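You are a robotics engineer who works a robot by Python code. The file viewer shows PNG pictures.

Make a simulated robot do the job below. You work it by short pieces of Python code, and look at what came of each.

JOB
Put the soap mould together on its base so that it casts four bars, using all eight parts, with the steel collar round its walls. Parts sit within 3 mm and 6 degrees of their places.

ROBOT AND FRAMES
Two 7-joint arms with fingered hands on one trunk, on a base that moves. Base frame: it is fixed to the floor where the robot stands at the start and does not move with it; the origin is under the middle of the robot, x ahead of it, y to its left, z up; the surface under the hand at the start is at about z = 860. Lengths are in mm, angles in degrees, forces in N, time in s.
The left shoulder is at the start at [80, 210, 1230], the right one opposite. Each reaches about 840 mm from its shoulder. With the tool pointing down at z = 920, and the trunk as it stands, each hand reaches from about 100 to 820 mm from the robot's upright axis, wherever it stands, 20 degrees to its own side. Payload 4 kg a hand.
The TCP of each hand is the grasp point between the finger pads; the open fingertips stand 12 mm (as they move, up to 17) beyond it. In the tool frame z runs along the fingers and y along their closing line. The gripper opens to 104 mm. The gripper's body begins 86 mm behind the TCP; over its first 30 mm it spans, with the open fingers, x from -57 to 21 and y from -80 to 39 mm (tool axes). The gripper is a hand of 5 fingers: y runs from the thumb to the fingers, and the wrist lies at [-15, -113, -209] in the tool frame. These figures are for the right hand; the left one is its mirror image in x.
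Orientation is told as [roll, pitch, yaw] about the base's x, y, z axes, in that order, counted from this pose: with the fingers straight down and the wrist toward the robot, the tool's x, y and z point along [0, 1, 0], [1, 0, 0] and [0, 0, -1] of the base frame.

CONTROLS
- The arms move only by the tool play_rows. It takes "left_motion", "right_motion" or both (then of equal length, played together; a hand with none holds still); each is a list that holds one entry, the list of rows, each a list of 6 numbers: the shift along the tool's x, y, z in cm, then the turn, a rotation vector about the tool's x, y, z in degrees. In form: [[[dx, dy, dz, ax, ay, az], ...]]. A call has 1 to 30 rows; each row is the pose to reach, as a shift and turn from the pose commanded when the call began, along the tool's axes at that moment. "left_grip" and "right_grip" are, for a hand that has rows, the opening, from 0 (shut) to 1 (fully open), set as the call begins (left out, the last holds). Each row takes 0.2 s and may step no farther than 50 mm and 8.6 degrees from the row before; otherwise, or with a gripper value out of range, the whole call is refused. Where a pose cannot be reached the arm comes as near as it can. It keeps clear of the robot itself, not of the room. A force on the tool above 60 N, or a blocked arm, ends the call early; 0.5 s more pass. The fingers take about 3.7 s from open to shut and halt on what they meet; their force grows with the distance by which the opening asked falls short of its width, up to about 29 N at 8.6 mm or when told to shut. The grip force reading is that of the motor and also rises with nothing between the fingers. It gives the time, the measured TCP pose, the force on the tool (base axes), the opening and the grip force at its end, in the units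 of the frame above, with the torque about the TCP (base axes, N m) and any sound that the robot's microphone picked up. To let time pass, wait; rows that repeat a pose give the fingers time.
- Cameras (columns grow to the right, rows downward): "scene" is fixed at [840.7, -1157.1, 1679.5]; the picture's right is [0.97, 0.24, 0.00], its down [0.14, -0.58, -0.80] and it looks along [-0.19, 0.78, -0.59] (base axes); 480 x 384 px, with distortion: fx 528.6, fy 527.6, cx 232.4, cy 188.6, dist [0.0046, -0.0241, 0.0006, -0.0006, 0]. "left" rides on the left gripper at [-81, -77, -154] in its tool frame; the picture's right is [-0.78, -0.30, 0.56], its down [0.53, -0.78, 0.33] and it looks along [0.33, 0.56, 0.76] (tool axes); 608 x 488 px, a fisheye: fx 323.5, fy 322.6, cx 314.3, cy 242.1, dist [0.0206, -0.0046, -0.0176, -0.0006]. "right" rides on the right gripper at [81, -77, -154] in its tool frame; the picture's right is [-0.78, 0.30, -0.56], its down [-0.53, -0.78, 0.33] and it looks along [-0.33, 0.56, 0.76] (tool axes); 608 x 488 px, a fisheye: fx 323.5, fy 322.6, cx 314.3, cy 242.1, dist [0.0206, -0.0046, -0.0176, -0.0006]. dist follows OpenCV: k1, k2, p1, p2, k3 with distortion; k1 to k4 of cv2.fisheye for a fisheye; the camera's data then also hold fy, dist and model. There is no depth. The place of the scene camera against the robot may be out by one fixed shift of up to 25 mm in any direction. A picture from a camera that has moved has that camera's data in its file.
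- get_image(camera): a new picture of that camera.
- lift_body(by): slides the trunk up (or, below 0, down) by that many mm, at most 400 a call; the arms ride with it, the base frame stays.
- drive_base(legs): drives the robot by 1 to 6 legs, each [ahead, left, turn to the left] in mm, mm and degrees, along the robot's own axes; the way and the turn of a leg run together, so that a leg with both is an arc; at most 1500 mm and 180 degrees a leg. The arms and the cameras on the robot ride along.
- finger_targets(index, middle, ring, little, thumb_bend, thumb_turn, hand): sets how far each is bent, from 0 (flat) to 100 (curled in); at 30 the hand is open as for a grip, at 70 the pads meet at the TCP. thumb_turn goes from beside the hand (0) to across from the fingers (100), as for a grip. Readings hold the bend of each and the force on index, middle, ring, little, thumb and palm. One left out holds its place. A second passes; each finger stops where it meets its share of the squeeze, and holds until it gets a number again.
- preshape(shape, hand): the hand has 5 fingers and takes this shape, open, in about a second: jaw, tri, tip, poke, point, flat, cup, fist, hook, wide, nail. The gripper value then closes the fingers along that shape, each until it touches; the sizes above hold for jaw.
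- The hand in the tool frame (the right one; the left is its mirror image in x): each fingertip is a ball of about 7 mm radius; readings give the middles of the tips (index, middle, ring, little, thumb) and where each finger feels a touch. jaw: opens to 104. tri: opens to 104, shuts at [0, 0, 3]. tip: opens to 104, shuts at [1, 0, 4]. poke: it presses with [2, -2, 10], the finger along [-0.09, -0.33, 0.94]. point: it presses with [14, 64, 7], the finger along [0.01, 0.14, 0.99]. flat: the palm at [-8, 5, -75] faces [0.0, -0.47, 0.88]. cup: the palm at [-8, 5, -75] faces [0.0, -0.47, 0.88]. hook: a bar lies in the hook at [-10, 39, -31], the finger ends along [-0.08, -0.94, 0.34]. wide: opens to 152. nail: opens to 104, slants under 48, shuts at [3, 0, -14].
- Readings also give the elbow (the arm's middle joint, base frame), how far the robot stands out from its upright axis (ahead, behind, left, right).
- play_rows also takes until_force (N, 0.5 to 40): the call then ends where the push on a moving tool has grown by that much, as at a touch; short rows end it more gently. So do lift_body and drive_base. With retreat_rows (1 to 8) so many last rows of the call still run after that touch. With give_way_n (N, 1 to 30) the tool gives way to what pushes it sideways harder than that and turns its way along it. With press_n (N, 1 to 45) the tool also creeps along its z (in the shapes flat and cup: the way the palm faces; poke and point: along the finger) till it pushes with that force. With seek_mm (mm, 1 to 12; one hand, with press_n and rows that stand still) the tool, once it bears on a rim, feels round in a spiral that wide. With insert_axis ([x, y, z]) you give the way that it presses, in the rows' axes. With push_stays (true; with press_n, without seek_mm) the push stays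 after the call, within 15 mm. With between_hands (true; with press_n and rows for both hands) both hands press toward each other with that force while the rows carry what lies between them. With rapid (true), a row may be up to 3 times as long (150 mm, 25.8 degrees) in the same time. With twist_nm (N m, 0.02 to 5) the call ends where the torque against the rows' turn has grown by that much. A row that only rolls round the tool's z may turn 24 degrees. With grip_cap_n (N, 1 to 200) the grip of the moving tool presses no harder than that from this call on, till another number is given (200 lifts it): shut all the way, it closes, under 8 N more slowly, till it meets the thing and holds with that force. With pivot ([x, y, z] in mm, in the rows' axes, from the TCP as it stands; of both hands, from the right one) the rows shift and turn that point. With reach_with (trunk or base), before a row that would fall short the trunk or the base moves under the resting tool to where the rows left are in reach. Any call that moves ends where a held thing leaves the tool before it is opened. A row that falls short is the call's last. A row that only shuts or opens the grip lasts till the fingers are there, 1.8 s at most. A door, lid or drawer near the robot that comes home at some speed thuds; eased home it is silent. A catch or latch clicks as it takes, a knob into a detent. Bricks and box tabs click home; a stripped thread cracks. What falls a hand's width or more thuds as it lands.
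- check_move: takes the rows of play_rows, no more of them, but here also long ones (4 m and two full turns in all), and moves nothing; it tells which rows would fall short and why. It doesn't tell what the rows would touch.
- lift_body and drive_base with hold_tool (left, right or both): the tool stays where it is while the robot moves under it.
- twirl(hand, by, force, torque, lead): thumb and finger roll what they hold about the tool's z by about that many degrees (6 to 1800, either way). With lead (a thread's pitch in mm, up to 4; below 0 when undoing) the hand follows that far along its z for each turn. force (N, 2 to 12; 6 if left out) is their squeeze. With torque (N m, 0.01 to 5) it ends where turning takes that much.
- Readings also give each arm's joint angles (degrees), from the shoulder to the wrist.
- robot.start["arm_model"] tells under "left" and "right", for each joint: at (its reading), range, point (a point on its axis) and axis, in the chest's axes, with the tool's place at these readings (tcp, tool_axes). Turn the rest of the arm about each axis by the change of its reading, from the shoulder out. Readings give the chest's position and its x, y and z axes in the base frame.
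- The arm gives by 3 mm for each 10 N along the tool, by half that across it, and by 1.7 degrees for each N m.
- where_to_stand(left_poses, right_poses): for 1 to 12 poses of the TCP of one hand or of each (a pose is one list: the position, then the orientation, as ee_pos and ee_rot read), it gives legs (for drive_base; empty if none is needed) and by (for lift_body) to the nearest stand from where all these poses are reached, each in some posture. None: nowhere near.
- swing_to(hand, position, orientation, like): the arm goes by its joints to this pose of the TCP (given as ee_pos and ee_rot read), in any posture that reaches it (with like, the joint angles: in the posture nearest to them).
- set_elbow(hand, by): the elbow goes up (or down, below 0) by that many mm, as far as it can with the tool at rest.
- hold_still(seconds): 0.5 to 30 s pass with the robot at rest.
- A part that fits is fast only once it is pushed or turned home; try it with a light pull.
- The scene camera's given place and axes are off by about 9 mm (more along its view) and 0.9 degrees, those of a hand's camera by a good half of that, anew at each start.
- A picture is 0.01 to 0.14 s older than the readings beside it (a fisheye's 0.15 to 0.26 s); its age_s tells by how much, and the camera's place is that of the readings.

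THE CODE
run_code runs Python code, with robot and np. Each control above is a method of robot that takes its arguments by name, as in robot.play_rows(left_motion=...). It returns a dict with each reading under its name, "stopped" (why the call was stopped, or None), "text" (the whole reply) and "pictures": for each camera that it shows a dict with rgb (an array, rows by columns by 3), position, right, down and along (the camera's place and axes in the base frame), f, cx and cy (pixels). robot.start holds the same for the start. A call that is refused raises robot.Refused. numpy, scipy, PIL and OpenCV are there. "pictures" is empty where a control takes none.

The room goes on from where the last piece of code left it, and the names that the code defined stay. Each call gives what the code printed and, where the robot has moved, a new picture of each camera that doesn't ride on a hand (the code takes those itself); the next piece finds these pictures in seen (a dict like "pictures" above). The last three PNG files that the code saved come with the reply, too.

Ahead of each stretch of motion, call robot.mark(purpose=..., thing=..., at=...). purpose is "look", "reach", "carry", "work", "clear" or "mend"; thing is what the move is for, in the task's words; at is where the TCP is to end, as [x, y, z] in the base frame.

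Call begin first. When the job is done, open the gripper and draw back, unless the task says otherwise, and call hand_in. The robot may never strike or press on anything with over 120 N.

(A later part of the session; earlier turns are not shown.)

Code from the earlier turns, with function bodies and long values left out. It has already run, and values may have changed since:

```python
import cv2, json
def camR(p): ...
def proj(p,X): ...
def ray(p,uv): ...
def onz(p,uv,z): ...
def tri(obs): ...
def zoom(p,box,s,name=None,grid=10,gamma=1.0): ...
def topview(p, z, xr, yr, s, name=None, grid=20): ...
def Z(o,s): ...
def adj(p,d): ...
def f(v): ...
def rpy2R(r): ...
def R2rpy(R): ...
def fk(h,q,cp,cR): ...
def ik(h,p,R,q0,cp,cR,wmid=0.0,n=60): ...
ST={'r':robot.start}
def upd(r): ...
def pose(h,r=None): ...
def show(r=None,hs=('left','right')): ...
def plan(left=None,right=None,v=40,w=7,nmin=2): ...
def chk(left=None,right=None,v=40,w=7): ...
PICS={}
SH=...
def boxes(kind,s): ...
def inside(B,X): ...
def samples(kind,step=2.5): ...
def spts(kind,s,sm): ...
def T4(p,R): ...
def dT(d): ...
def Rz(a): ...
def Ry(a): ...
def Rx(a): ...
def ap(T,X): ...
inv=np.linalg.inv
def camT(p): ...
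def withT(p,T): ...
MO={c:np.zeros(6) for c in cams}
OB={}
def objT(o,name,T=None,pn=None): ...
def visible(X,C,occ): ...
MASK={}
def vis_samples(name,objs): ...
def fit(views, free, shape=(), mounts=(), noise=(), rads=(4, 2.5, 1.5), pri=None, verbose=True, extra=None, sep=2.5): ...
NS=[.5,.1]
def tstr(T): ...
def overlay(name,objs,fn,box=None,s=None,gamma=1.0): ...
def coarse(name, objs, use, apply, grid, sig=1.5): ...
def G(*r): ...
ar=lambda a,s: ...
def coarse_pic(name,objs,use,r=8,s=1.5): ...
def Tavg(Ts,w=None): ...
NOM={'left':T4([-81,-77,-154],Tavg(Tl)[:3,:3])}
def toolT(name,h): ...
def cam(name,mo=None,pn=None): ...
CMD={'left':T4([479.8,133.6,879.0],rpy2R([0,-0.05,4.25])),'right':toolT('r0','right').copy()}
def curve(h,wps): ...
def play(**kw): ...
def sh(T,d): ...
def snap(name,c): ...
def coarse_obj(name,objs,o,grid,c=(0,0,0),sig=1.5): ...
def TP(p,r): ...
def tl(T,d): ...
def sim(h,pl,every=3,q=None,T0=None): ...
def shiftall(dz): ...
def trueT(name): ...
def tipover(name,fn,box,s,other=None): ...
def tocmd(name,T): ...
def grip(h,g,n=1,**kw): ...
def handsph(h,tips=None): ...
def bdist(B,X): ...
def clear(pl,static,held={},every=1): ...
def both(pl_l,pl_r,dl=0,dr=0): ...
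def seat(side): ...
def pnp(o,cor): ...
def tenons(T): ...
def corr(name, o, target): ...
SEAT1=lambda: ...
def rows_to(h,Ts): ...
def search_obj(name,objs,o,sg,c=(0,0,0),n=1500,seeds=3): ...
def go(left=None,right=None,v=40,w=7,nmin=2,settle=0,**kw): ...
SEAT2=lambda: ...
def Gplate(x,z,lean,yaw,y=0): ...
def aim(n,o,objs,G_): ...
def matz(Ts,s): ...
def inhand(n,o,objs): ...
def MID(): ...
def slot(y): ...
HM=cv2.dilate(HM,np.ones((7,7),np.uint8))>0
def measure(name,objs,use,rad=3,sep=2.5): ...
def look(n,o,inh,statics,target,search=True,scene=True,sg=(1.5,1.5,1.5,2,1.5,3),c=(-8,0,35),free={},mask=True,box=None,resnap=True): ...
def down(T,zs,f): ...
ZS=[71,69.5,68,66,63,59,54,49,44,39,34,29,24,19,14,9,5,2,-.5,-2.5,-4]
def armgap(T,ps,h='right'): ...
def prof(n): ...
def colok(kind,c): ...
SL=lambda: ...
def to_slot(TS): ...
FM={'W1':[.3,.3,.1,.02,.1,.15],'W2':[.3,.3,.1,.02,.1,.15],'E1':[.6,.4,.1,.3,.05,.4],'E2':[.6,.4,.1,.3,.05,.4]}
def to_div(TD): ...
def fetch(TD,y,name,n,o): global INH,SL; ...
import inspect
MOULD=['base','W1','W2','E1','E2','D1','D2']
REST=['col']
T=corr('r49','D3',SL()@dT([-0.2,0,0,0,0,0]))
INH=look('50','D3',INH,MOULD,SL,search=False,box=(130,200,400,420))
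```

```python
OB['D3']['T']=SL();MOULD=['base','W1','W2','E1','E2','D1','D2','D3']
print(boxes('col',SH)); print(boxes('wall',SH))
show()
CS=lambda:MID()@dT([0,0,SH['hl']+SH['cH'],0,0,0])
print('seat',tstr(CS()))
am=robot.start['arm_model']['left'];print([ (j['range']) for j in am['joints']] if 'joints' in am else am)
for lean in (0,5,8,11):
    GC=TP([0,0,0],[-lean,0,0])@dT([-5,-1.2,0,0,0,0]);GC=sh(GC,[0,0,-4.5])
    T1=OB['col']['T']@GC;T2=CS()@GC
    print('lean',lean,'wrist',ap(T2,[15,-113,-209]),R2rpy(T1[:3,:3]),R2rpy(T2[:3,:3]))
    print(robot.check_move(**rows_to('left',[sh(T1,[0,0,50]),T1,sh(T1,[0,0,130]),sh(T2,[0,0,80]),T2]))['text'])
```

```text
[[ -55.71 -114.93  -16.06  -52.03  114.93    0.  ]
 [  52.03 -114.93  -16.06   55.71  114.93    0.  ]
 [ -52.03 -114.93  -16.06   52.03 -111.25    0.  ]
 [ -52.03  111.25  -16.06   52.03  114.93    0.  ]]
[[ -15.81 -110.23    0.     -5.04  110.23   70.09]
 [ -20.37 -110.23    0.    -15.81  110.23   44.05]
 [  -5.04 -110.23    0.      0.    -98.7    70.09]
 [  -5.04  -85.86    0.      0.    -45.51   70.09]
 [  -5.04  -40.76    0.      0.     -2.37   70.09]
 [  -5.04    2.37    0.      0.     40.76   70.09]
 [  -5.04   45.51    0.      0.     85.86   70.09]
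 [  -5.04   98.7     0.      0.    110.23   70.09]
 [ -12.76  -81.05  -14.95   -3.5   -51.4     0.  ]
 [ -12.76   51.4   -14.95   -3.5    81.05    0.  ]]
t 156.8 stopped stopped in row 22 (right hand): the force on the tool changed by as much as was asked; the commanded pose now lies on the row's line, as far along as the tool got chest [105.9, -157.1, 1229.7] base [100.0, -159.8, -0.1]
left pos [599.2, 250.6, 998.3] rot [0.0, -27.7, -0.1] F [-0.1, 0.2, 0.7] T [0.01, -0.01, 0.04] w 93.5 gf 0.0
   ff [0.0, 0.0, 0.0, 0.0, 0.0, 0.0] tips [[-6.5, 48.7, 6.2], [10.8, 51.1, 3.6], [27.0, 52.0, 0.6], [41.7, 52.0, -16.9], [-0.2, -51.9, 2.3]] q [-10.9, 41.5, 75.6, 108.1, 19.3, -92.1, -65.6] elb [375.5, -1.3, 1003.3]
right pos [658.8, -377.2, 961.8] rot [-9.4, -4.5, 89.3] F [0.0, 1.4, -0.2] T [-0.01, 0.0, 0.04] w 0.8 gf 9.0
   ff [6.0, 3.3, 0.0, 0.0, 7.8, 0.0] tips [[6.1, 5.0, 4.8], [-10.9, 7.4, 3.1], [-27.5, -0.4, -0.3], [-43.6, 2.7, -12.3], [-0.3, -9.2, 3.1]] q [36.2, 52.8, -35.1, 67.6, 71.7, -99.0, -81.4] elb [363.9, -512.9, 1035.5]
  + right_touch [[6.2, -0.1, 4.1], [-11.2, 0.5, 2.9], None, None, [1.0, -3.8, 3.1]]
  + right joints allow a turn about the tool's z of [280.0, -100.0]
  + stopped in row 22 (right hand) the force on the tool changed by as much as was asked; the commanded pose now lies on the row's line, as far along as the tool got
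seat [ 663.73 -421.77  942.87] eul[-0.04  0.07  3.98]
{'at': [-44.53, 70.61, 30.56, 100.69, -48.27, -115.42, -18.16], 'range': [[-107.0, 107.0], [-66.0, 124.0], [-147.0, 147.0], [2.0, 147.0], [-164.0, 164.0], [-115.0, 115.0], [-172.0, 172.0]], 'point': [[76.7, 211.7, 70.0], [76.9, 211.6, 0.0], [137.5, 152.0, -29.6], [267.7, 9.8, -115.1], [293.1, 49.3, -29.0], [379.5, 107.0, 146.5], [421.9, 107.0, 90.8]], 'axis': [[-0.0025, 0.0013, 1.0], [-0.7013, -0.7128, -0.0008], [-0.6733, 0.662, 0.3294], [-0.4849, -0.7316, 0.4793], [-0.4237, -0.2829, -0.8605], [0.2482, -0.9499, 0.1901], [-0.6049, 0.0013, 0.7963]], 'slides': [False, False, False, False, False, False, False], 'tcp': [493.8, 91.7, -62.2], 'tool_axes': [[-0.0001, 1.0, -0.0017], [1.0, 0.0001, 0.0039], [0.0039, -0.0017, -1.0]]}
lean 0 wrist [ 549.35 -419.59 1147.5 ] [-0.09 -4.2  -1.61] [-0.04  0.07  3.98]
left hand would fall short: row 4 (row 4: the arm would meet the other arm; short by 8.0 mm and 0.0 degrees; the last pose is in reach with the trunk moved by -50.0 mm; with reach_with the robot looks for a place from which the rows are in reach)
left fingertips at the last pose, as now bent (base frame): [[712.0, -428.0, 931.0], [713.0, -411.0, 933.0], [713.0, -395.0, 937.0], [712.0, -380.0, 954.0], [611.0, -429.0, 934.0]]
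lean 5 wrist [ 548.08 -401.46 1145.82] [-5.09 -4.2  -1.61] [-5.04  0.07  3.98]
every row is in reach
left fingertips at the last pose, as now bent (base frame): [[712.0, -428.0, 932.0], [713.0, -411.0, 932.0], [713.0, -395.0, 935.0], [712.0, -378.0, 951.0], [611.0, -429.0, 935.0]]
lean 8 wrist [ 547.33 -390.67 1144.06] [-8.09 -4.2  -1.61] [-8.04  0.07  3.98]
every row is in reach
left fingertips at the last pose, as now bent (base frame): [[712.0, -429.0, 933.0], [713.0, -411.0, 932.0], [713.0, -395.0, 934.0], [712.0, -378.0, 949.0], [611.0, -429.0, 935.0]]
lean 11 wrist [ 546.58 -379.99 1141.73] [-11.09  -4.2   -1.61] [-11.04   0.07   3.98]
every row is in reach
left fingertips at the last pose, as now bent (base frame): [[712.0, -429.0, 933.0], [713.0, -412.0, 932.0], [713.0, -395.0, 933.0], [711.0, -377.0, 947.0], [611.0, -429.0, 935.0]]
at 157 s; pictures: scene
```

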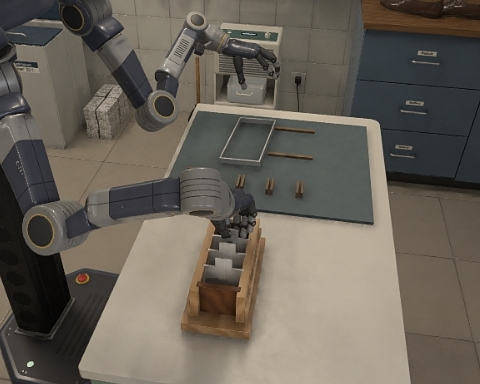

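```python
lean=7
GC=TP([0,0,0],[-lean,0,0])@dT([-5,-1.2,0,0,0,0]);GC=sh(GC,[0,0,-4.5])
T1=OB['col']['T']@GC;T2=CS()@GC
r=ST['r'];cp=np.array(r['chest position']);cR=np.array(r['chest axes']).T
def simpath(h,Ts,q=None,n=8):
    q=ST['r'][h+'_joint angles'] if q is None else q;A=CMD[h]
    for B in Ts:
        for f in np.linspace(0,1,n+1)[1:]:
            T=Tavg([A,B],[1-f+1e-9,f]);q,e,ps=ik(h,T[:3,3],T[:3,:3],q,cp,cR,0.01,20)
            if f in(.5,1):print(h,'tcp',T[:3,3].round(0),'q',q.round(0),'e',round(e,1),'elb',ps[3].round(0),'wr',ps[5].round(0))
        A=B
    return q,ps
q,psL=simpath('left',[sh(T1,[0,0,50]),T1,sh(T1,[0,0,130]),sh(T2,[0,0,80]),T2])
# right hand parking candidates
def view(h,T,pts):
    C=T@NOM[h];X=ap(inv(C),pts);th=np.arctan2(np.hypot(X[:,0],X[:,1]),X[:,2]);rr=np.hypot(X[:,0],X[:,1])
    return np.c_[314+323*th*X[:,0]/rr,242+323*th*X[:,1]/rr].round(),C[:3,3].round()
cor=ap(CS(),np.array([[sx*55,sy*115,12] for sx in(-1,1) for sy in(-1,1)]))
for p,rpy in (([680,-650,1000],[0,-25,90]),([690,-640,980],[0,-35,90]),([660,-660,1000],[0,-30,70]),([640,-660,980],[0,-30,60])):
    T=TP(p,rpy);print(p,rpy,[x.tolist() for x in view('right',T,cor)])
    simpath('right',[T])
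    s_=handsph('right');s2=handsph('left')
    print('gap',(np.linalg.norm(ap(T,s_[:,:3])[:,None]-ap(T2,s2[:,:3])[None],axis=2)-s_[:,3:]-s2[:,3]).min())
    print('scene px',proj(cam('s50'),ap(T,np.array([[0,0,0],[-15,-113,-209],[81,-77,-154],[-32,5,-95]]))).round().tolist())
```

```text
left tcp [600. 176. 967.] q [-26.  39.  75. 111.   7. -91. -54.] e 0.0 elb [340. -42. 993.] wr [ 434.  205. 1135.]
left tcp [600. 102. 933.] q [-37.  39.  73. 108.  -5. -91. -43.] e 0.0 elb [317. -70. 992.] wr [ 473.  147. 1130.]
left tcp [600. 102. 908.] q [-39.  36.  76. 106.  -2. -87. -43.] e 0.1 elb [302. -68. 983.] wr [ 473.  147. 1105.]
left tcp [600. 102. 883.] q [-42.  33.  79. 104.   0. -83. -43.] e 0.1 elb [288. -66. 975.] wr [ 473.  147. 1080.]
left tcp [600. 102. 948.] q [-35.  41.  71. 109.  -7. -94. -42.] e 0.0 elb [327. -70. 998.] wr [ 473.  147. 1145.]
left tcp [ 600.  102. 1013.] q [ -29.   50.   62.  111.  -15. -104.  -42.] e 0.0 elb [ 369.  -70. 1030.] wr [ 473.  147. 1210.]
left tcp [ 632. -162. 1016.] q [-64.  53.  51.  96. -40. -85.   1.] e 0.1 elb [ 271. -160. 1038.] wr [ 510. -124. 1218.]
left tcp [ 663. -427. 1019.] q [-58.  80.  39.  24. -62. -70.  52.] e 0.0 elb [ 325. -201. 1163.] wr [ 547. -394. 1225.]
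left tcp [ 663. -427.  979.] q [-58.  77.  39.  23. -62. -66.  55.] e 0.0 elb [ 324. -196. 1145.] wr [ 547. -394. 1185.]
left tcp [ 663. -427.  939.] q [-57.  74.  38.  19. -63. -62.  58.] e 0.0 elb [ 327. -190. 1132.] wr [ 547. -394. 1145.]
[680, -650, 1000] [0, -25, 90] [[[231.0, 205.0], [262.0, 128.0], [326.0, 264.0], [319.0, 169.0]], [599.0, -785.0, 1107.0]]
right tcp [ 669. -514.  981.] q [  39.   73.  -32.   23.   81. -109. -108.] e 0.0 elb [ 396. -550. 1125.] wr [ 667. -677. 1155.]
right tcp [ 680. -650. 1000.] q [  45.   84.  -32.    2.   81. -110. -122.] e 71.3 elb [ 386. -582. 1180.] wr [ 610. -782. 1173.]
gap 142.32717585399033
scene px [[203.0, 330.0], [168.0, 388.0], [112.0, 349.0], [217.0, 315.0]]
[690, -640, 980] [0, -35, 90] [[[218.0, 205.0], [240.0, 147.0], [319.0, 268.0], [298.0, 187.0]], [609.0, -791.0, 1062.0]]
right tcp [ 674. -509.  971.] q [  36.   75.  -30.   11.   82. -109. -115.] e 0.0 elb [ 409. -542. 1138.] wr [ 672. -686. 1130.]
right tcp [ 690. -640.  980.] q [  46.   80.  -27.    2.   84. -109. -121.] e 88.2 elb [ 381. -580. 1159.] wr [ 600. -784. 1131.]
gap 152.86438343614688
scene px [[211.0, 334.0], [176.0, 426.0], [121.0, 376.0], [223.0, 331.0]]
[660, -660, 1000] [0, -30, 70] [[[203.0, 209.0], [194.0, 112.0], [298.0, 245.0], [254.0, 144.0]], [535.0, -767.0, 1095.0]]
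right tcp [ 659. -519.  981.] q [  45.   64.  -27.   39.   81. -106.  -97.] e 0.0 elb [ 361. -557. 1081.] wr [ 624. -687. 1146.]
right tcp [ 660. -660. 1000.] q [  51.   80.  -24.    2.   84. -106. -112.] e 37.1 elb [ 363. -596. 1162.] wr [ 564. -820. 1140.]
gap 145.09770057198742
scene px [[189.0, 333.0], [90.0, 391.0], [73.0, 334.0], [187.0, 326.0]]
[640, -660, 980] [0, -30, 60] [[[215.0, 195.0], [176.0, 89.0], [304.0, 222.0], [238.0, 119.0]], [498.0, -744.0, 1075.0]]
right tcp [ 649. -519.  971.] q [  48.   58.  -27.   48.   79. -103.  -92.] e 0.0 elb [ 339. -553. 1055.] wr [ 598. -683. 1136.]
right tcp [ 640. -660.  980.] q [  53.   77.  -22.    2.   84. -103. -110.] e 11.1 elb [ 352. -600. 1147.] wr [ 540. -831. 1109.]
gap 144.26678881332546
scene px [[177.0, 338.0], [56.0, 382.0], [59.0, 325.0], [167.0, 332.0]]
at 157 s; pictures: none, as the robot has not moved
```

```python
lean=10
GC=TP([0,0,0],[-lean,0,0])@dT([-5,-0.5,0,0,0,0]);GC=sh(GC,[0,0,-5.5])
T1=OB['col']['T']@GC;T2=CS()@GC
q,psL=simpath('left',[sh(T1,[0,0,50]),T1,sh(T1,[0,0,130]),sh(T2,[0,0,80]),T2])
for p,rpy in (([610,-630,1000],[0,-25,50]),([600,-610,985],[-5,-25,50]),([600,-620,980],[-10,-25,60]),([580,-610,970],[-10,-30,45]),([620,-615,975],[-10,-28,60])):
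    T=TP(p,rpy);print(p,rpy,[x.tolist() for x in view('right',T,cor)])
    simpath('right',[sh(CMD['right'],[0,0,50]),T])
    s_=handsph('right');s2=handsph('left')
    print('gap',min((np.linalg.norm(ap(T,s_[:,:3])[:,None]-ap(sh(T2,[0,0,z]),s2[:,:3])[None],axis=2)-s_[:,3:]-s2[:,3]).min() for z in(0,40,80)),'to collar',(bdist(boxes('col',SH),ap(inv(sh(CS(),[0,0,40])),ap(T,s_[:,:3])))-s_[:,3]).min())
    print('scene px',proj(cam('s50'),ap(T,np.array([[0,0,0],[-15,-113,-209],[81,-77,-154],[-32,5,-95]]))).round().tolist())
print({k:v for k,v in ST['r'].items() if 'bend' in k or 'stands' in k})
```

```text
left tcp [600. 176. 966.] q [-25.  39.  75. 110.   7. -92. -54.] e 0.0 elb [344. -40. 994.] wr [ 434.  211. 1134.]
left tcp [601. 102. 933.] q [-35.  39.  73. 107.  -3. -93. -43.] e 0.0 elb [325. -67. 994.] wr [ 475.  157. 1127.]
left tcp [601. 102. 908.] q [-37.  36.  76. 105.  -0. -89. -43.] e 0.1 elb [310. -66. 986.] wr [ 474.  157. 1102.]
left tcp [601. 102. 883.] q [-39.  34.  79. 102.   2. -85. -44.] e 0.1 elb [297. -64. 978.] wr [ 474.  157. 1077.]
left tcp [601. 102. 948.] q [-33.  41.  71. 108.  -5. -95. -42.] e 0.0 elb [ 333.  -67. 1000.] wr [ 475.  157. 1142.]
left tcp [ 601.  102. 1013.] q [ -28.   50.   62.  110.  -13. -106.  -42.] e 0.0 elb [ 374.  -65. 1031.] wr [ 475.  157. 1207.]
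left tcp [ 632. -162. 1015.] q [-63.  52.  52.  97. -37. -85.   0.] e 0.1 elb [ 272. -158. 1037.] wr [ 510. -113. 1215.]
left tcp [ 664. -427. 1018.] q [-60.  78.  40.  29. -60. -68.  50.] e 0.0 elb [ 318. -202. 1151.] wr [ 547. -383. 1222.]
left tcp [ 664. -427.  978.] q [-59.  74.  40.  28. -60. -64.  53.] e 0.0 elb [ 317. -196. 1133.] wr [ 547. -383. 1182.]
left tcp [ 664. -427.  938.] q [-58.  71.  40.  25. -60. -60.  56.] e 0.0 elb [ 318. -190. 1120.] wr [ 547. -383. 1142.]
[610, -630, 1000] [0, -25, 50] [[[230.0, 234.0], [162.0, 90.0], [312.0, 235.0], [229.0, 111.0]], [461.0, -681.0, 1107.0]]
right tcp [ 659. -377.  987.] q [  36.   56.  -35.   67.   73. -101.  -80.] e 0.0 elb [ 371. -514. 1048.] wr [ 638. -506. 1186.]
right tcp [ 659. -377. 1012.] q [  37.   59.  -36.   68.   76. -101.  -77.] e 0.0 elb [ 377. -522. 1062.] wr [ 638. -506. 1211.]
right tcp [ 634. -504. 1006.] q [  53.   55.  -31.   64.   82. -101.  -78.] e 0.0 elb [ 318. -560. 1045.] wr [ 571. -656. 1177.]
right tcp [ 610. -630. 1000.] q [  63.   58.  -24.   47.   85. -100.  -81.] e 0.0 elb [ 288. -588. 1058.] wr [ 499. -786. 1142.]
gap 108.95869216737475 to collar 74.36141645668481
scene px [[165.0, 312.0], [34.0, 317.0], [52.0, 272.0], [151.0, 298.0]]
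[600, -610, 985] [-5, -25, 50] [[[256.0, 238.0], [175.0, 75.0], [328.0, 239.0], [240.0, 102.0]], [443.0, -650.0, 1085.0]]
right tcp [ 659. -377.  987.] q [  36.   56.  -35.   67.   73. -101.  -80.] e 0.0 elb [ 371. -514. 1048.] wr [ 638. -506. 1186.]
right tcp [ 659. -377. 1012.] q [  37.   59.  -36.   68.   76. -101.  -77.] e 0.0 elb [ 377. -522. 1062.] wr [ 638. -506. 1211.]
right tcp [ 629. -494.  998.] q [  54.   51.  -30.   70.   79. -100.  -77.] e 0.0 elb [ 308. -550. 1029.] wr [ 557. -642. 1170.]
right tcp [ 600. -610.  985.] q [ 65.  49. -23.  61.  81. -97. -80.] e 0.0 elb [ 267. -564. 1021.] wr [ 474. -755. 1127.]
gap 91.74924402668319 to collar 51.765616703930405
scene px [[163.0, 307.0], [32.0, 302.0], [54.0, 266.0], [147.0, 289.0]]
[600, -620, 980] [-10, -25, 60] [[[266.0, 224.0], [209.0, 73.0], [336.0, 244.0], [267.0, 110.0]], [444.0, -678.0, 1072.0]]
right tcp [ 659. -377.  987.] q [  36.   56.  -35.   67.   73. -101.  -80.] e 0.0 elb [ 371. -514. 1048.] wr [ 638. -506. 1186.]
right tcp [ 659. -377. 1012.] q [  37.   59.  -36.   68.   76. -101.  -77.] e 0.0 elb [ 377. -522. 1062.] wr [ 638. -506. 1211.]
right tcp [ 629. -499.  996.] q [  54.   53.  -31.   67.   81. -101.  -83.] e 0.0 elb [ 310. -556. 1035.] wr [ 563. -649. 1168.]
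right tcp [ 600. -620.  980.] q [  65.   54.  -25.   52.   85. -101.  -91.] e 0.0 elb [ 275. -577. 1037.] wr [ 486. -775. 1121.]
gap 102.7282698222798 to collar 60.31565629211143
scene px [[162.0, 314.0], [33.0, 318.0], [47.0, 284.0], [145.0, 294.0]]
[580, -610, 970] [-10, -30, 45] [[[271.0, 226.0], [166.0, 61.0], [322.0, 227.0], [224.0, 92.0]], [409.0, -630.0, 1051.0]]
right tcp [ 659. -377.  987.] q [  36.   56.  -35.   67.   73. -101.  -80.] e 0.0 elb [ 371. -514. 1048.] wr [ 638. -506. 1186.]
right tcp [ 659. -377. 1012.] q [  37.   59.  -36.   68.   76. -101.  -77.] e 0.0 elb [ 377. -522. 1062.] wr [ 638. -506. 1211.]
right tcp [ 619. -494.  991.] q [ 57.  45. -29.  76.  78. -97. -78.] e 0.0 elb [ 287. -538. 1007.] wr [ 528. -640. 1156.]
right tcp [ 580. -610.  970.] q [ 70.  38. -20.  72.  81. -93. -81.] e 0.0 elb [ 237. -528.  983.] wr [ 422. -738. 1094.]
gap 101.53309148999432 to collar 58.045156178875516
scene px [[153.0, 311.0], [9.0, 302.0], [45.0, 269.0], [126.0, 292.0]]
[620, -615, 975] [-10, -28, 60] [[[251.0, 223.0], [192.0, 72.0], [326.0, 246.0], [252.0, 111.0]], [461.0, -677.0, 1060.0]]
right tcp [ 659. -377.  987.] q [  36.   56.  -35.   67.   73. -101.  -80.] e 0.0 elb [ 371. -514. 1048.] wr [ 638. -506. 1186.]
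right tcp [ 659. -377. 1012.] q [  37.   59.  -36.   68.   76. -101.  -77.] e 0.0 elb [ 377. -522. 1062.] wr [ 638. -506. 1211.]
right tcp [ 639. -496.  993.] q [  52.   53.  -30.   64.   81. -100.  -84.] e 0.0 elb [ 317. -552. 1035.] wr [ 571. -651. 1161.]
right tcp [ 620. -615.  975.] q [ 62.  55. -23.  47.  85. -99. -94.] e 0.0 elb [ 289. -574. 1041.] wr [ 502. -776. 1106.]
gap 103.30409520961533 to collar 53.08695975726811
scene px [[174.0, 316.0], [46.0, 329.0], [60.0, 291.0], [157.0, 299.0]]
{'left_bend': [35.0, 36.0, 36.0, 37.0, 35.0, 98.0], 'right_bend': [70.0, 70.0, 72.0, 71.0, 69.0, 100.0], 'stands out': [608.0, 270.0, 471.0, 418.0]}
at 157 s; pictures: none, as the robot has not moved
```

```python
TR=TP([615,-630,995],[-5,-25,55])
wr=[sh(CMD['right'],[0,0,25]),(CMD['right'][:3,3]+[0,-25,58],Tavg([CMD['right'],TR],[.94,.06])[:3,:3]),(np.array([630,-540,1018]),Tavg([CMD['right'],TR],[.3,.7])[:3,:3]),TR]
wl=[(T1[:3,3]+[0,35,85],Tavg([CMD['left'],T1],[.2,.8])[:3,:3]),sh(T1,[0,0,38])]
pl=plan(left=wl,right=wr,v=34,w=7);clear(pl,MOULD+REST,{},1);c=robot.check_move(**pl)['text'];print(c);assert c.startswith('every row')
robot.mark(purpose='clear',thing='third divider',at=TR[:3,3].round().tolist())
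grip('right',22/104);show(hs=['right'])
assert max(ST['r']['right_finger forces'])<1
robot.mark(purpose='reach',thing='steel collar',at=T1[:3,3].round().tolist())
upd(robot.preshape(shape='wide',hand='left'));show(hs=['left']);print(ST['r']['left_bend'])
go(left=wl,right=wr,v=34,w=7,settle=2,left_grip=130/152);show();print(ST['r']['left_bend'])
snap('l51','left');snap('r51','right');snap('s51','scene')
overlay('l51',['col'],'l.png',(0,0,608,488),2,gamma=.8);overlay('r51',MOULD,'r.png',gamma=.8)
```

```text
0: L[600. 245. 999.] R[ 659. -378.  970.] hands 518 | left-col 84 | right-D3 -3
1: L[600. 233. 995.] R[ 659. -383.  992.] hands 511 | left-col 80 | right-D3 4
2: L[600. 216. 989.] R[ 657. -404. 1012.] hands 515 | left-col 76 | right-D2 26
3: L[600. 199. 983.] R[ 652. -434. 1018.] hands 530 | left-col 72 | right-D2 30
4: L[601. 182. 976.] R[ 646. -465. 1019.] hands 546 | left-col 68 | right-D1 32
5: L[601. 166. 968.] R[ 639. -496. 1018.] hands 562 | left-col 62 | right-D1 39
6: L[601. 150. 960.] R[ 633. -527. 1015.] hands 579 | left-col 56 | right-W2 48
7: L[601. 134. 950.] R[ 628. -557. 1011.] hands 596 | left-col 49 | right-W2 48
8: L[601. 121. 940.] R[ 623. -585. 1005.] hands 613 | left-col 40 | right-W2 56
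9: L[601. 112. 931.] R[ 619. -607. 1001.] hands 627 | left-col 32 | right-W2 69
10: L[601. 106. 925.] R[ 616. -621.  997.] hands 637 | left-col 24 | right-W2 80
11: L[601. 103. 921.] R[ 615. -629.  995.] hands 642 | left-col 21 | right-W2 86
12: L[601. 102. 921.] R[ 615. -630.  995.] hands 643 | left-col 20 | right-W2 87
every row is in reach
left fingertips at the last pose, as now bent (base frame): [[650.0, 96.0, 918.0], [652.0, 113.0, 917.0], [653.0, 129.0, 918.0], [653.0, 147.0, 932.0], [549.0, 105.0, 913.0]]
right fingertips at the last pose, as now bent (base frame): [[614.0, -622.0, 993.0], [629.0, -631.0, 996.0], [637.0, -647.0, 997.0], [647.0, -658.0, 1011.0], [611.0, -636.0, 989.0]]
right off plan by [ 0.1 -0.5 -0.1]
t 158.0 stopped None chest [106.1, -157.4, 1229.7] base [100.0, -159.8, -0.1]
right pos [658.9, -377.7, 961.7] rot [-9.4, -4.5, 89.3] F [-0.5, 0.3, -0.6] T [0.01, -0.03, -0.01] w 21.1 gf 0.1
   ff [0.0, 0.1, 0.0, 0.0, 0.1, 0.0] tips [[5.5, 17.7, 4.3], [-11.1, 17.7, 4.6], [-28.3, 17.2, 0.0], [-42.2, 20.3, -12.1], [0.9, -18.9, 2.6]] q [36.2, 52.8, -35.1, 67.6, 71.7, -99.0, -81.5] elb [361.0, -512.2, 1036.2]
  + left_mean force [-0.21, -0.2, -0.13]
  + right_mean force [-0.19, 0.68, 0.33]
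  + right joints allow a turn about the tool's z of [280.0, -100.0]
t 158.9 stopped None chest [106.1, -157.4, 1229.7] base [100.0, -159.8, -0.1]
left pos [599.2, 250.4, 998.6] rot [0.0, -27.7, -0.1] F [-0.5, -0.6, 0.5] T [0.01, -0.03, -0.01] w 149.1 gf 0.1
   ff [0.0, 0.0, 0.0, 0.1, 0.0, 0.0] tips [[-6.6, 82.4, -13.9], [10.8, 81.8, -11.3], [27.3, 78.7, -13.3], [44.3, 72.7, -31.8], [0.8, -83.3, -14.0]] q [-10.9, 41.5, 75.6, 108.1, 19.4, -92.1, -65.6] elb [375.5, -1.3, 1003.3]
[15.0, 17.0, 17.0, 6.0, 0.0, 100.0]
left off plan by [-0.76  2.04  0.81]
right off plan by [-0.8  0.8  0.5]
t 162.6 stopped None chest [106.9, -159.8, 1228.5] base [100.0, -159.8, -0.1]
left pos [600.3, 104.5, 921.4] rot [-10.2, -4.1, -1.6] F [-0.2, 0.9, -0.2] T [0.01, 0.01, -0.01] w 128.9 gf 0.0
   ff [0.1, 0.0, 0.1, 0.0, 0.0, 0.0] tips [[-5.8, 71.6, -4.9], [11.9, 72.1, -4.5], [26.9, 72.1, -8.0], [42.5, 68.0, -27.1], [-0.1, -72.2, -5.3]] q [-34.8, 37.5, 74.3, 106.1, -1.0, -91.9, -43.1] elb [318.4, -65.5, 989.3]
right pos [614.2, -629.2, 995.5] rot [-5.1, -24.7, 55.2] F [0.2, 0.3, 0.4] T [-0.01, 0.01, 0.0] w 21.5 gf 0.0
   ff [0.0, 0.1, 0.1, 0.0, 0.0, 0.0] tips [[5.5, 17.7, 4.3], [-11.1, 17.7, 4.6], [-27.8, 19.0, 0.1], [-42.2, 20.3, -12.1], [0.9, -18.9, 2.6]] q [60.4, 56.8, -17.8, 48.8, 79.1, -102.5, -86.2] elb [298.1, -577.7, 1049.8]
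  + left_mean force [0.39, 0.04, -0.1]
  + right_mean force [-0.08, -0.16, -0.05]
  + left joints allow a turn about the tool's z of [50.0, -210.0]
  + right joints allow a turn about the tool's z of [160.0, -40.0]
[23.0, 23.0, 21.0, 15.0, 0.0, 100.0]
at 163 s; pictures: scene, l.png, r.png
```

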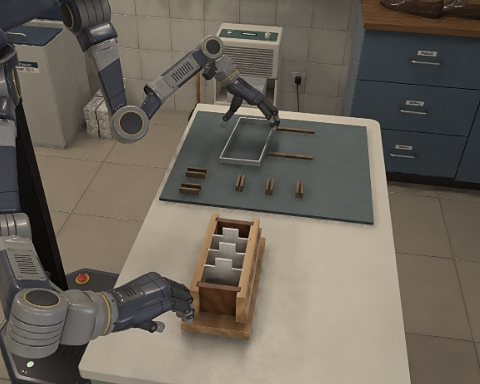

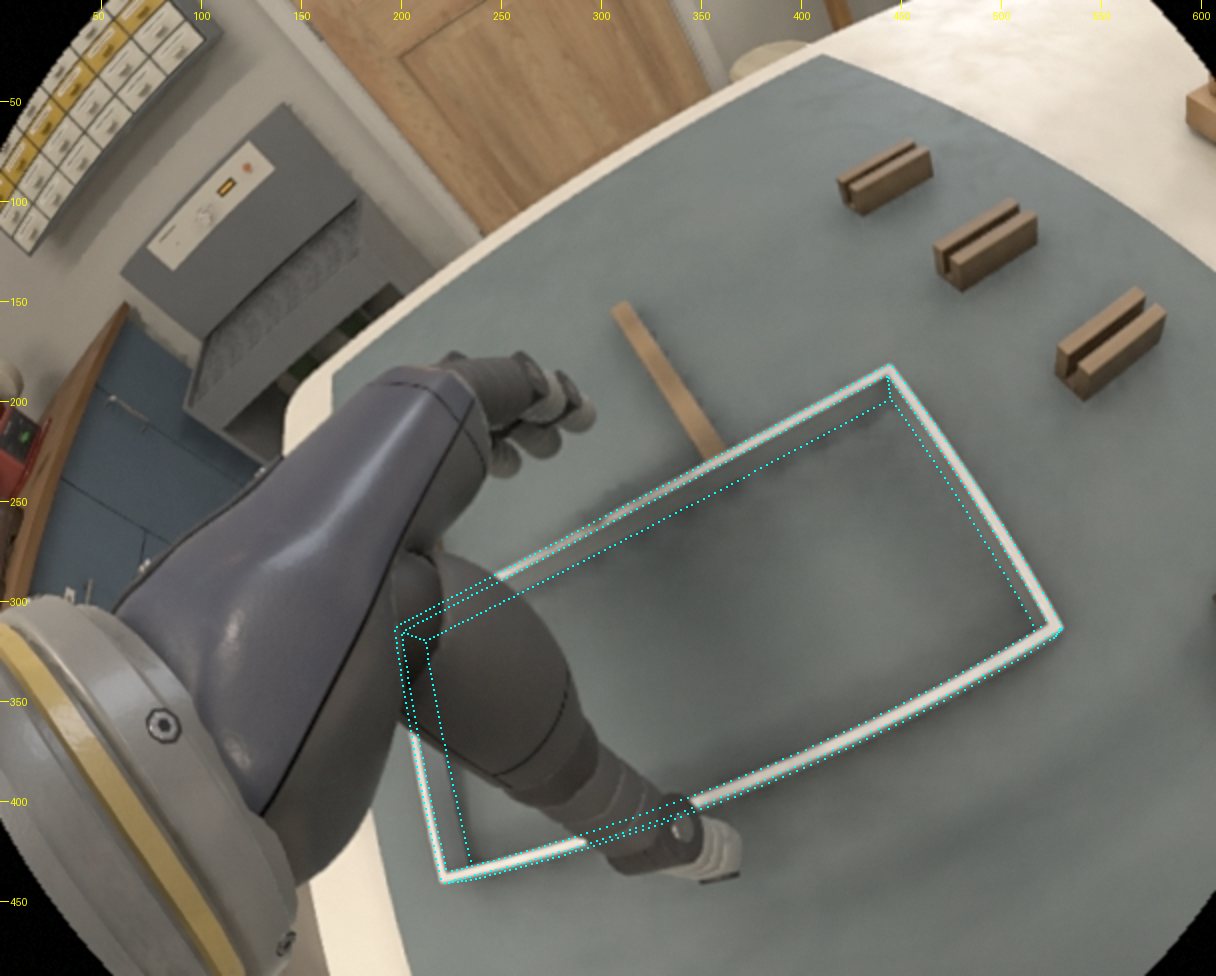

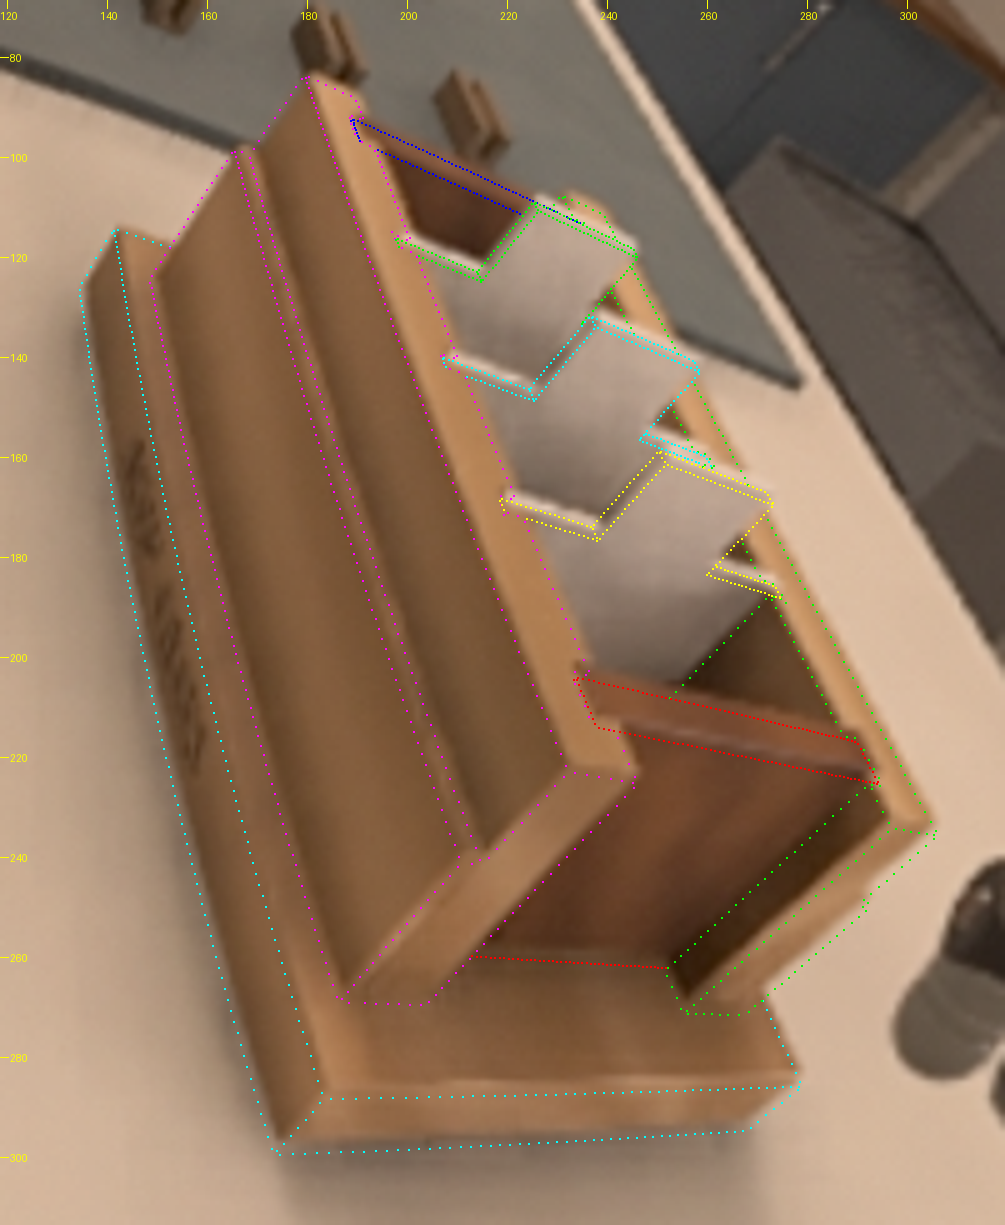

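```python
print(type(HM), getattr(HM,'shape',None), HM if not hasattr(HM,'shape') else HM.dtype)
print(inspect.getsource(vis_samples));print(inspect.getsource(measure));print(FM, NS, MO)
print(coarse_pic('r51',MOULD,MOULD,5,1))
fit({'r51':MOULD,'s51':MOULD},{},noise=['r51'],rads=(3,2,1.5))
overlay('r51',MOULD,'r.png',gamma=.8)
zoom(PICS['l51'],(190,160,540,460),4,'l.png',20,.8)
```

```text
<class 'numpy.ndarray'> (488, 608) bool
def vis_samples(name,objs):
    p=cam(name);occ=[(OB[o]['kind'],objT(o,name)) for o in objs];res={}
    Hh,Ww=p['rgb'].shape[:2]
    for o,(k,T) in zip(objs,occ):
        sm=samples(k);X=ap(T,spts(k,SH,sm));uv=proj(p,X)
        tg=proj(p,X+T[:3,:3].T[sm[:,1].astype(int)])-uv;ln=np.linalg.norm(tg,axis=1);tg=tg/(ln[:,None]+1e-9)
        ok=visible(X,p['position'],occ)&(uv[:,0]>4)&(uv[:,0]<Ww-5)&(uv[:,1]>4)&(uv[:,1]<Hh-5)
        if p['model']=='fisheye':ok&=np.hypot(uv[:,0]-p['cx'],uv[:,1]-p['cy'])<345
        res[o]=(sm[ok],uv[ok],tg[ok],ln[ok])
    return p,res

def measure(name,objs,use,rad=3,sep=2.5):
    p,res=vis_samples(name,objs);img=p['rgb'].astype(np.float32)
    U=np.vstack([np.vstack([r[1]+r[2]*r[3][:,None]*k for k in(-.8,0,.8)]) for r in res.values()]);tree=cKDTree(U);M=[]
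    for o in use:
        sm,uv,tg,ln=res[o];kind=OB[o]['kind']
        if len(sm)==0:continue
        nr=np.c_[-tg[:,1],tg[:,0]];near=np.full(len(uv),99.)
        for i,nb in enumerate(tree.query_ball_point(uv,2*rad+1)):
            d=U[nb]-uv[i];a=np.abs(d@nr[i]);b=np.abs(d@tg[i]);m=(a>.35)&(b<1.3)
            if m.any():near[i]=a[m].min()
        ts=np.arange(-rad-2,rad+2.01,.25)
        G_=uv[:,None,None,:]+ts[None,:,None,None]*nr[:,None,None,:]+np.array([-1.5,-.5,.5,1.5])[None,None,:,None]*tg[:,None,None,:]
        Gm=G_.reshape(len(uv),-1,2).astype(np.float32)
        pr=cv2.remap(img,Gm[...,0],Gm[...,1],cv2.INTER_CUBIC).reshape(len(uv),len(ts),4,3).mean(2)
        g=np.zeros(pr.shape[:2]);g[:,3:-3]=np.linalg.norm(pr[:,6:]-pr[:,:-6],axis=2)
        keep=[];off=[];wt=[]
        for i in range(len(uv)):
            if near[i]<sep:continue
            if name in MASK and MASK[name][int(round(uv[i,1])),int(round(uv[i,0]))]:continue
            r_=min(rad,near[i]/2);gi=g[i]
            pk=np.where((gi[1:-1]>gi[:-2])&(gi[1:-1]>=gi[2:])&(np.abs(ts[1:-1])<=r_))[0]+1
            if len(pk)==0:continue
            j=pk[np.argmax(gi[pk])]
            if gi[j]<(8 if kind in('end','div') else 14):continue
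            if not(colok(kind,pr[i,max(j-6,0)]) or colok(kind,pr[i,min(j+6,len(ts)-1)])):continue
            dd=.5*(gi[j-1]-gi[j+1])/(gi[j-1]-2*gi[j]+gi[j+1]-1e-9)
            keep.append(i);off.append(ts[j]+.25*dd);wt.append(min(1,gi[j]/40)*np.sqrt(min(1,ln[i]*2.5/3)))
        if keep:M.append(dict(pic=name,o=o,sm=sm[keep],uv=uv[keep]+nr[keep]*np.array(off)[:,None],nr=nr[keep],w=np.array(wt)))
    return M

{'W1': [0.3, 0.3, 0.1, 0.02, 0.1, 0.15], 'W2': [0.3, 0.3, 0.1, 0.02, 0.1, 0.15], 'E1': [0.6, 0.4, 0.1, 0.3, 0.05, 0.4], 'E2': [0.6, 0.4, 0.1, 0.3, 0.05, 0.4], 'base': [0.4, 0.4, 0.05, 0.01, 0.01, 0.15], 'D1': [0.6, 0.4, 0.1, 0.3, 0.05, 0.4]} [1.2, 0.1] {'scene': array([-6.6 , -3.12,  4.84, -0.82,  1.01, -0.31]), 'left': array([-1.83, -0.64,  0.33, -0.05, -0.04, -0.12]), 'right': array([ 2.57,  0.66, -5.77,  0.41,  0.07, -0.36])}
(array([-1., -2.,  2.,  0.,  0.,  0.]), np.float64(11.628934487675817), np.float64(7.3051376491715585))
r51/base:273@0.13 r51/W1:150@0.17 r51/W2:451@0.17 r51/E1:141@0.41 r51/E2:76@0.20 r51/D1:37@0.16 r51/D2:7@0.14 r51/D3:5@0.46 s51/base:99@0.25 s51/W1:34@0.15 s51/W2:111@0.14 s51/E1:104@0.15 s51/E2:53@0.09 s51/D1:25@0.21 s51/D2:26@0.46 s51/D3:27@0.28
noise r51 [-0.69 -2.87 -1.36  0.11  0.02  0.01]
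at 163 s; pictures: r.png, l.png
```

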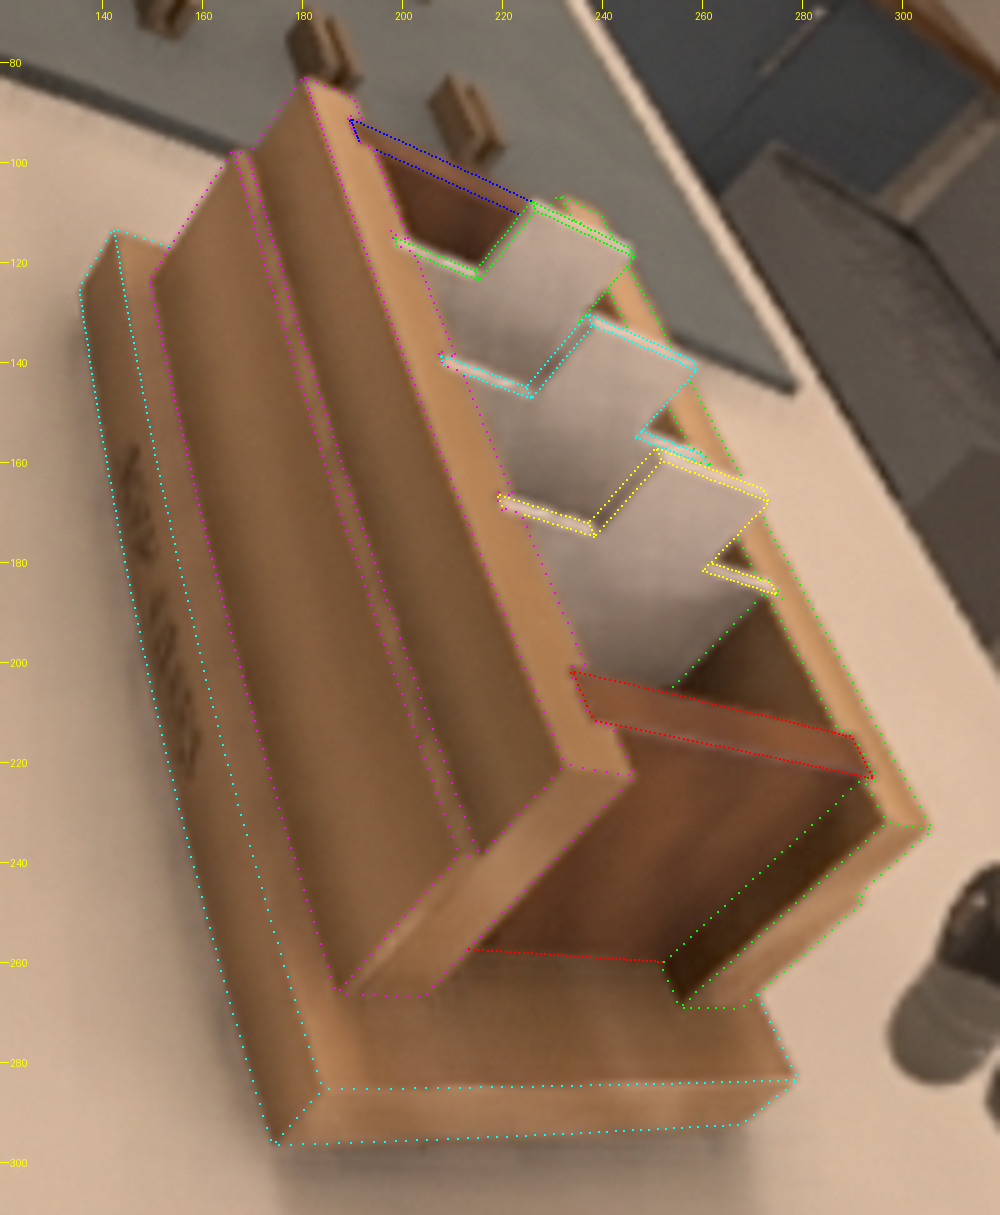

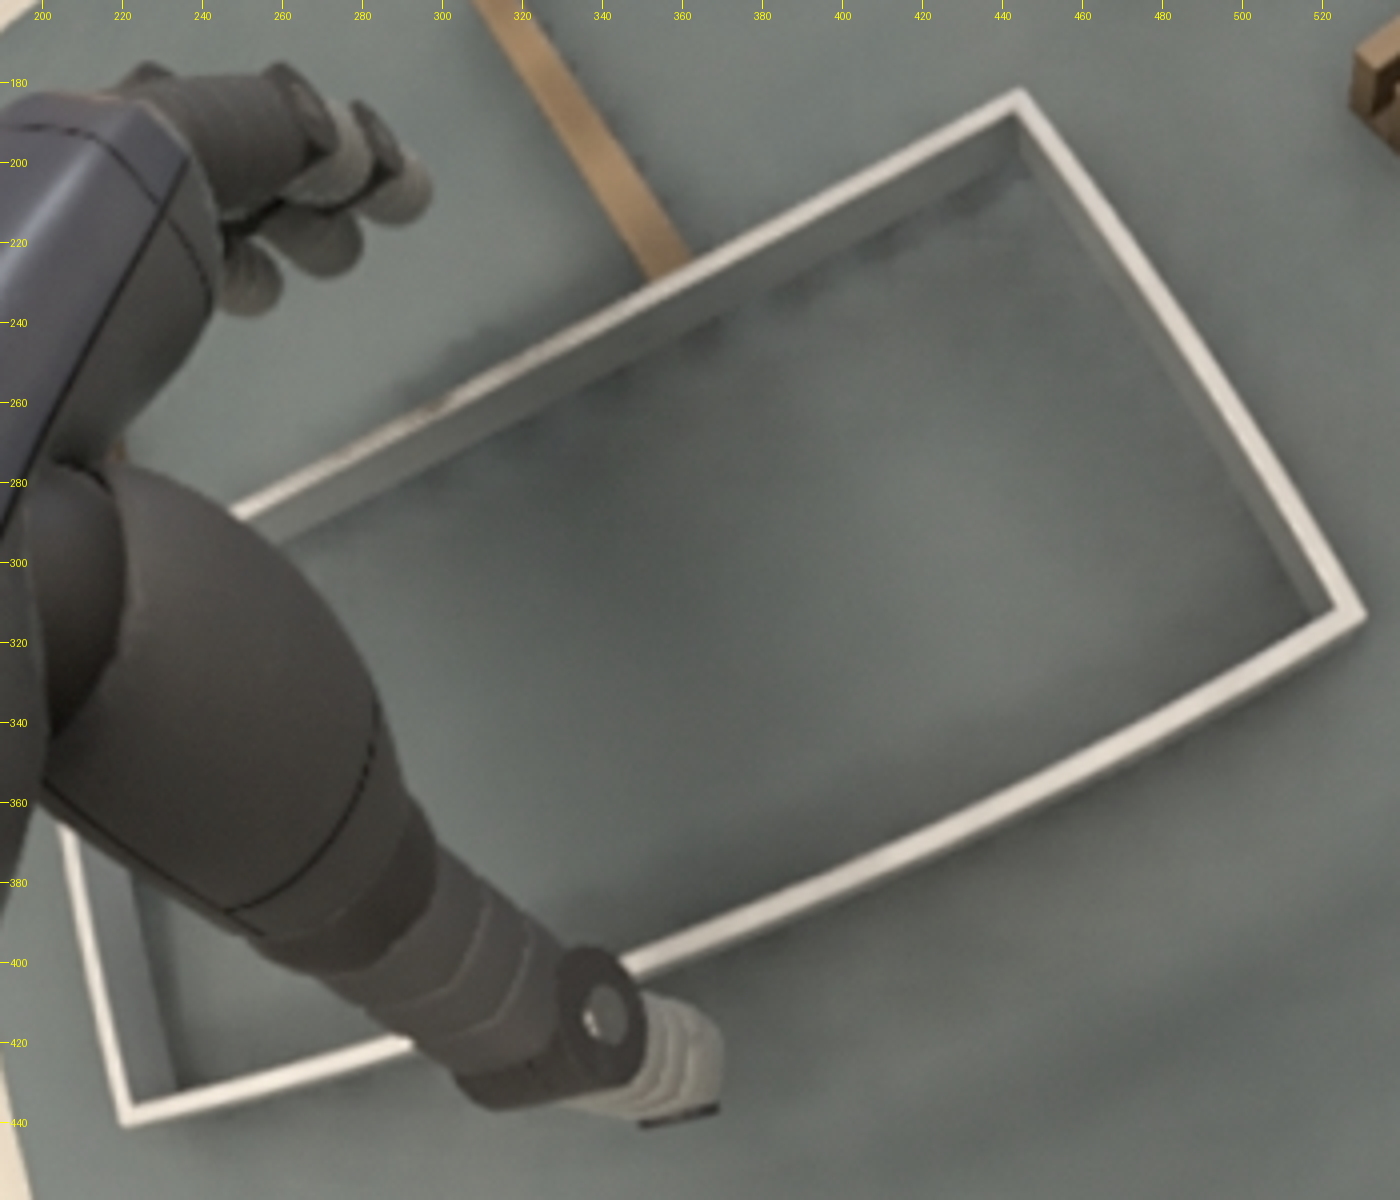

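```python
m=np.zeros((488,608),np.uint8)
cv2.fillPoly(m,[np.array([[0,290],[60,300],[180,180],[290,170],[302,210],[280,235],[225,272],[252,284],[275,310],[288,345],[302,370],[345,393],[352,405],[374,410],[374,445],[305,440],[290,422],[275,408],[250,398],[200,368],[160,420],[130,440],[110,488],[0,488]])],1)
MASK['l51']=m>0
print(SH['cL'],SH['cW'],SH['cT'],SH['cH'],tstr(OB['col']['T']))
fit({'l51':['col'],'s51':['col']},{'col':[1,1,.7,.3,.5,.5]},noise=['l51'],rads=(3,2,1.5))
overlay('l51',['col'],'l.png',(190,160,540,460),4,gamma=.8)
print('col in tool',tstr(inv(trueT('l51'))@OB['col']['T']))
p=cam('l51');Tt=trueT('l51')
from scipy.optimize import least_squares
def onplane(uv,x):
    s=least_squares(lambda a:proj(p,ap(Tt,np.array([[x,a[0],a[1]]])))[0]-uv,[0,0]);return s.x.round(1)
print('tips px',proj(p,ap(Tt,np.array(ST['r']['left_fingertips']))).round())
for x in(-8,-10,-12):print('thumb joint',x,onplane(np.array([340.5,413]),x))
for x in(-13,-15,-17):print('index dip',x,onplane(np.array([284,194]),x),'pip',onplane(np.array([265,187]),x-2))
```

```text
229.85418646816024 111.41870269061397 3.6820740470961137 16.057619549127896 [601.36 107.39 887.24] eul[-0.09 -4.2  -1.62]
l51/col:323@0.06
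col [601.22 107.47 887.49] eul[-0.11 -4.28 -1.66] d [-0.13  0.08  0.26 -0.03 -0.08 -0.04] sd [0.77 0.77 0.61 0.16 0.18 0.11]
noise l51 [ 0.03  0.18  0.78  0.    0.   -0.  ]
col in tool [ 9.55 -2.43 31.3 ] eul[-10.03 179.94 -89.93]
tips px [[289. 205.]
 [270. 219.]
 [252. 229.]
 [218. 236.]
 [355. 423.]]
thumb joint -8 [-66.6 -29.6]
thumb joint -10 [-66.8 -33.1]
thumb joint -12 [-67.1 -36.6]
index dip -13 [ 66.8 -20.5] pip [ 55.7 -44.4]
index dip -15 [ 62.5 -24.5] pip [ 51.7 -47.8]
index dip -17 [ 58.3 -28.6] pip [ 47.6 -51.2]
at 163 s; pictures: l.png
```

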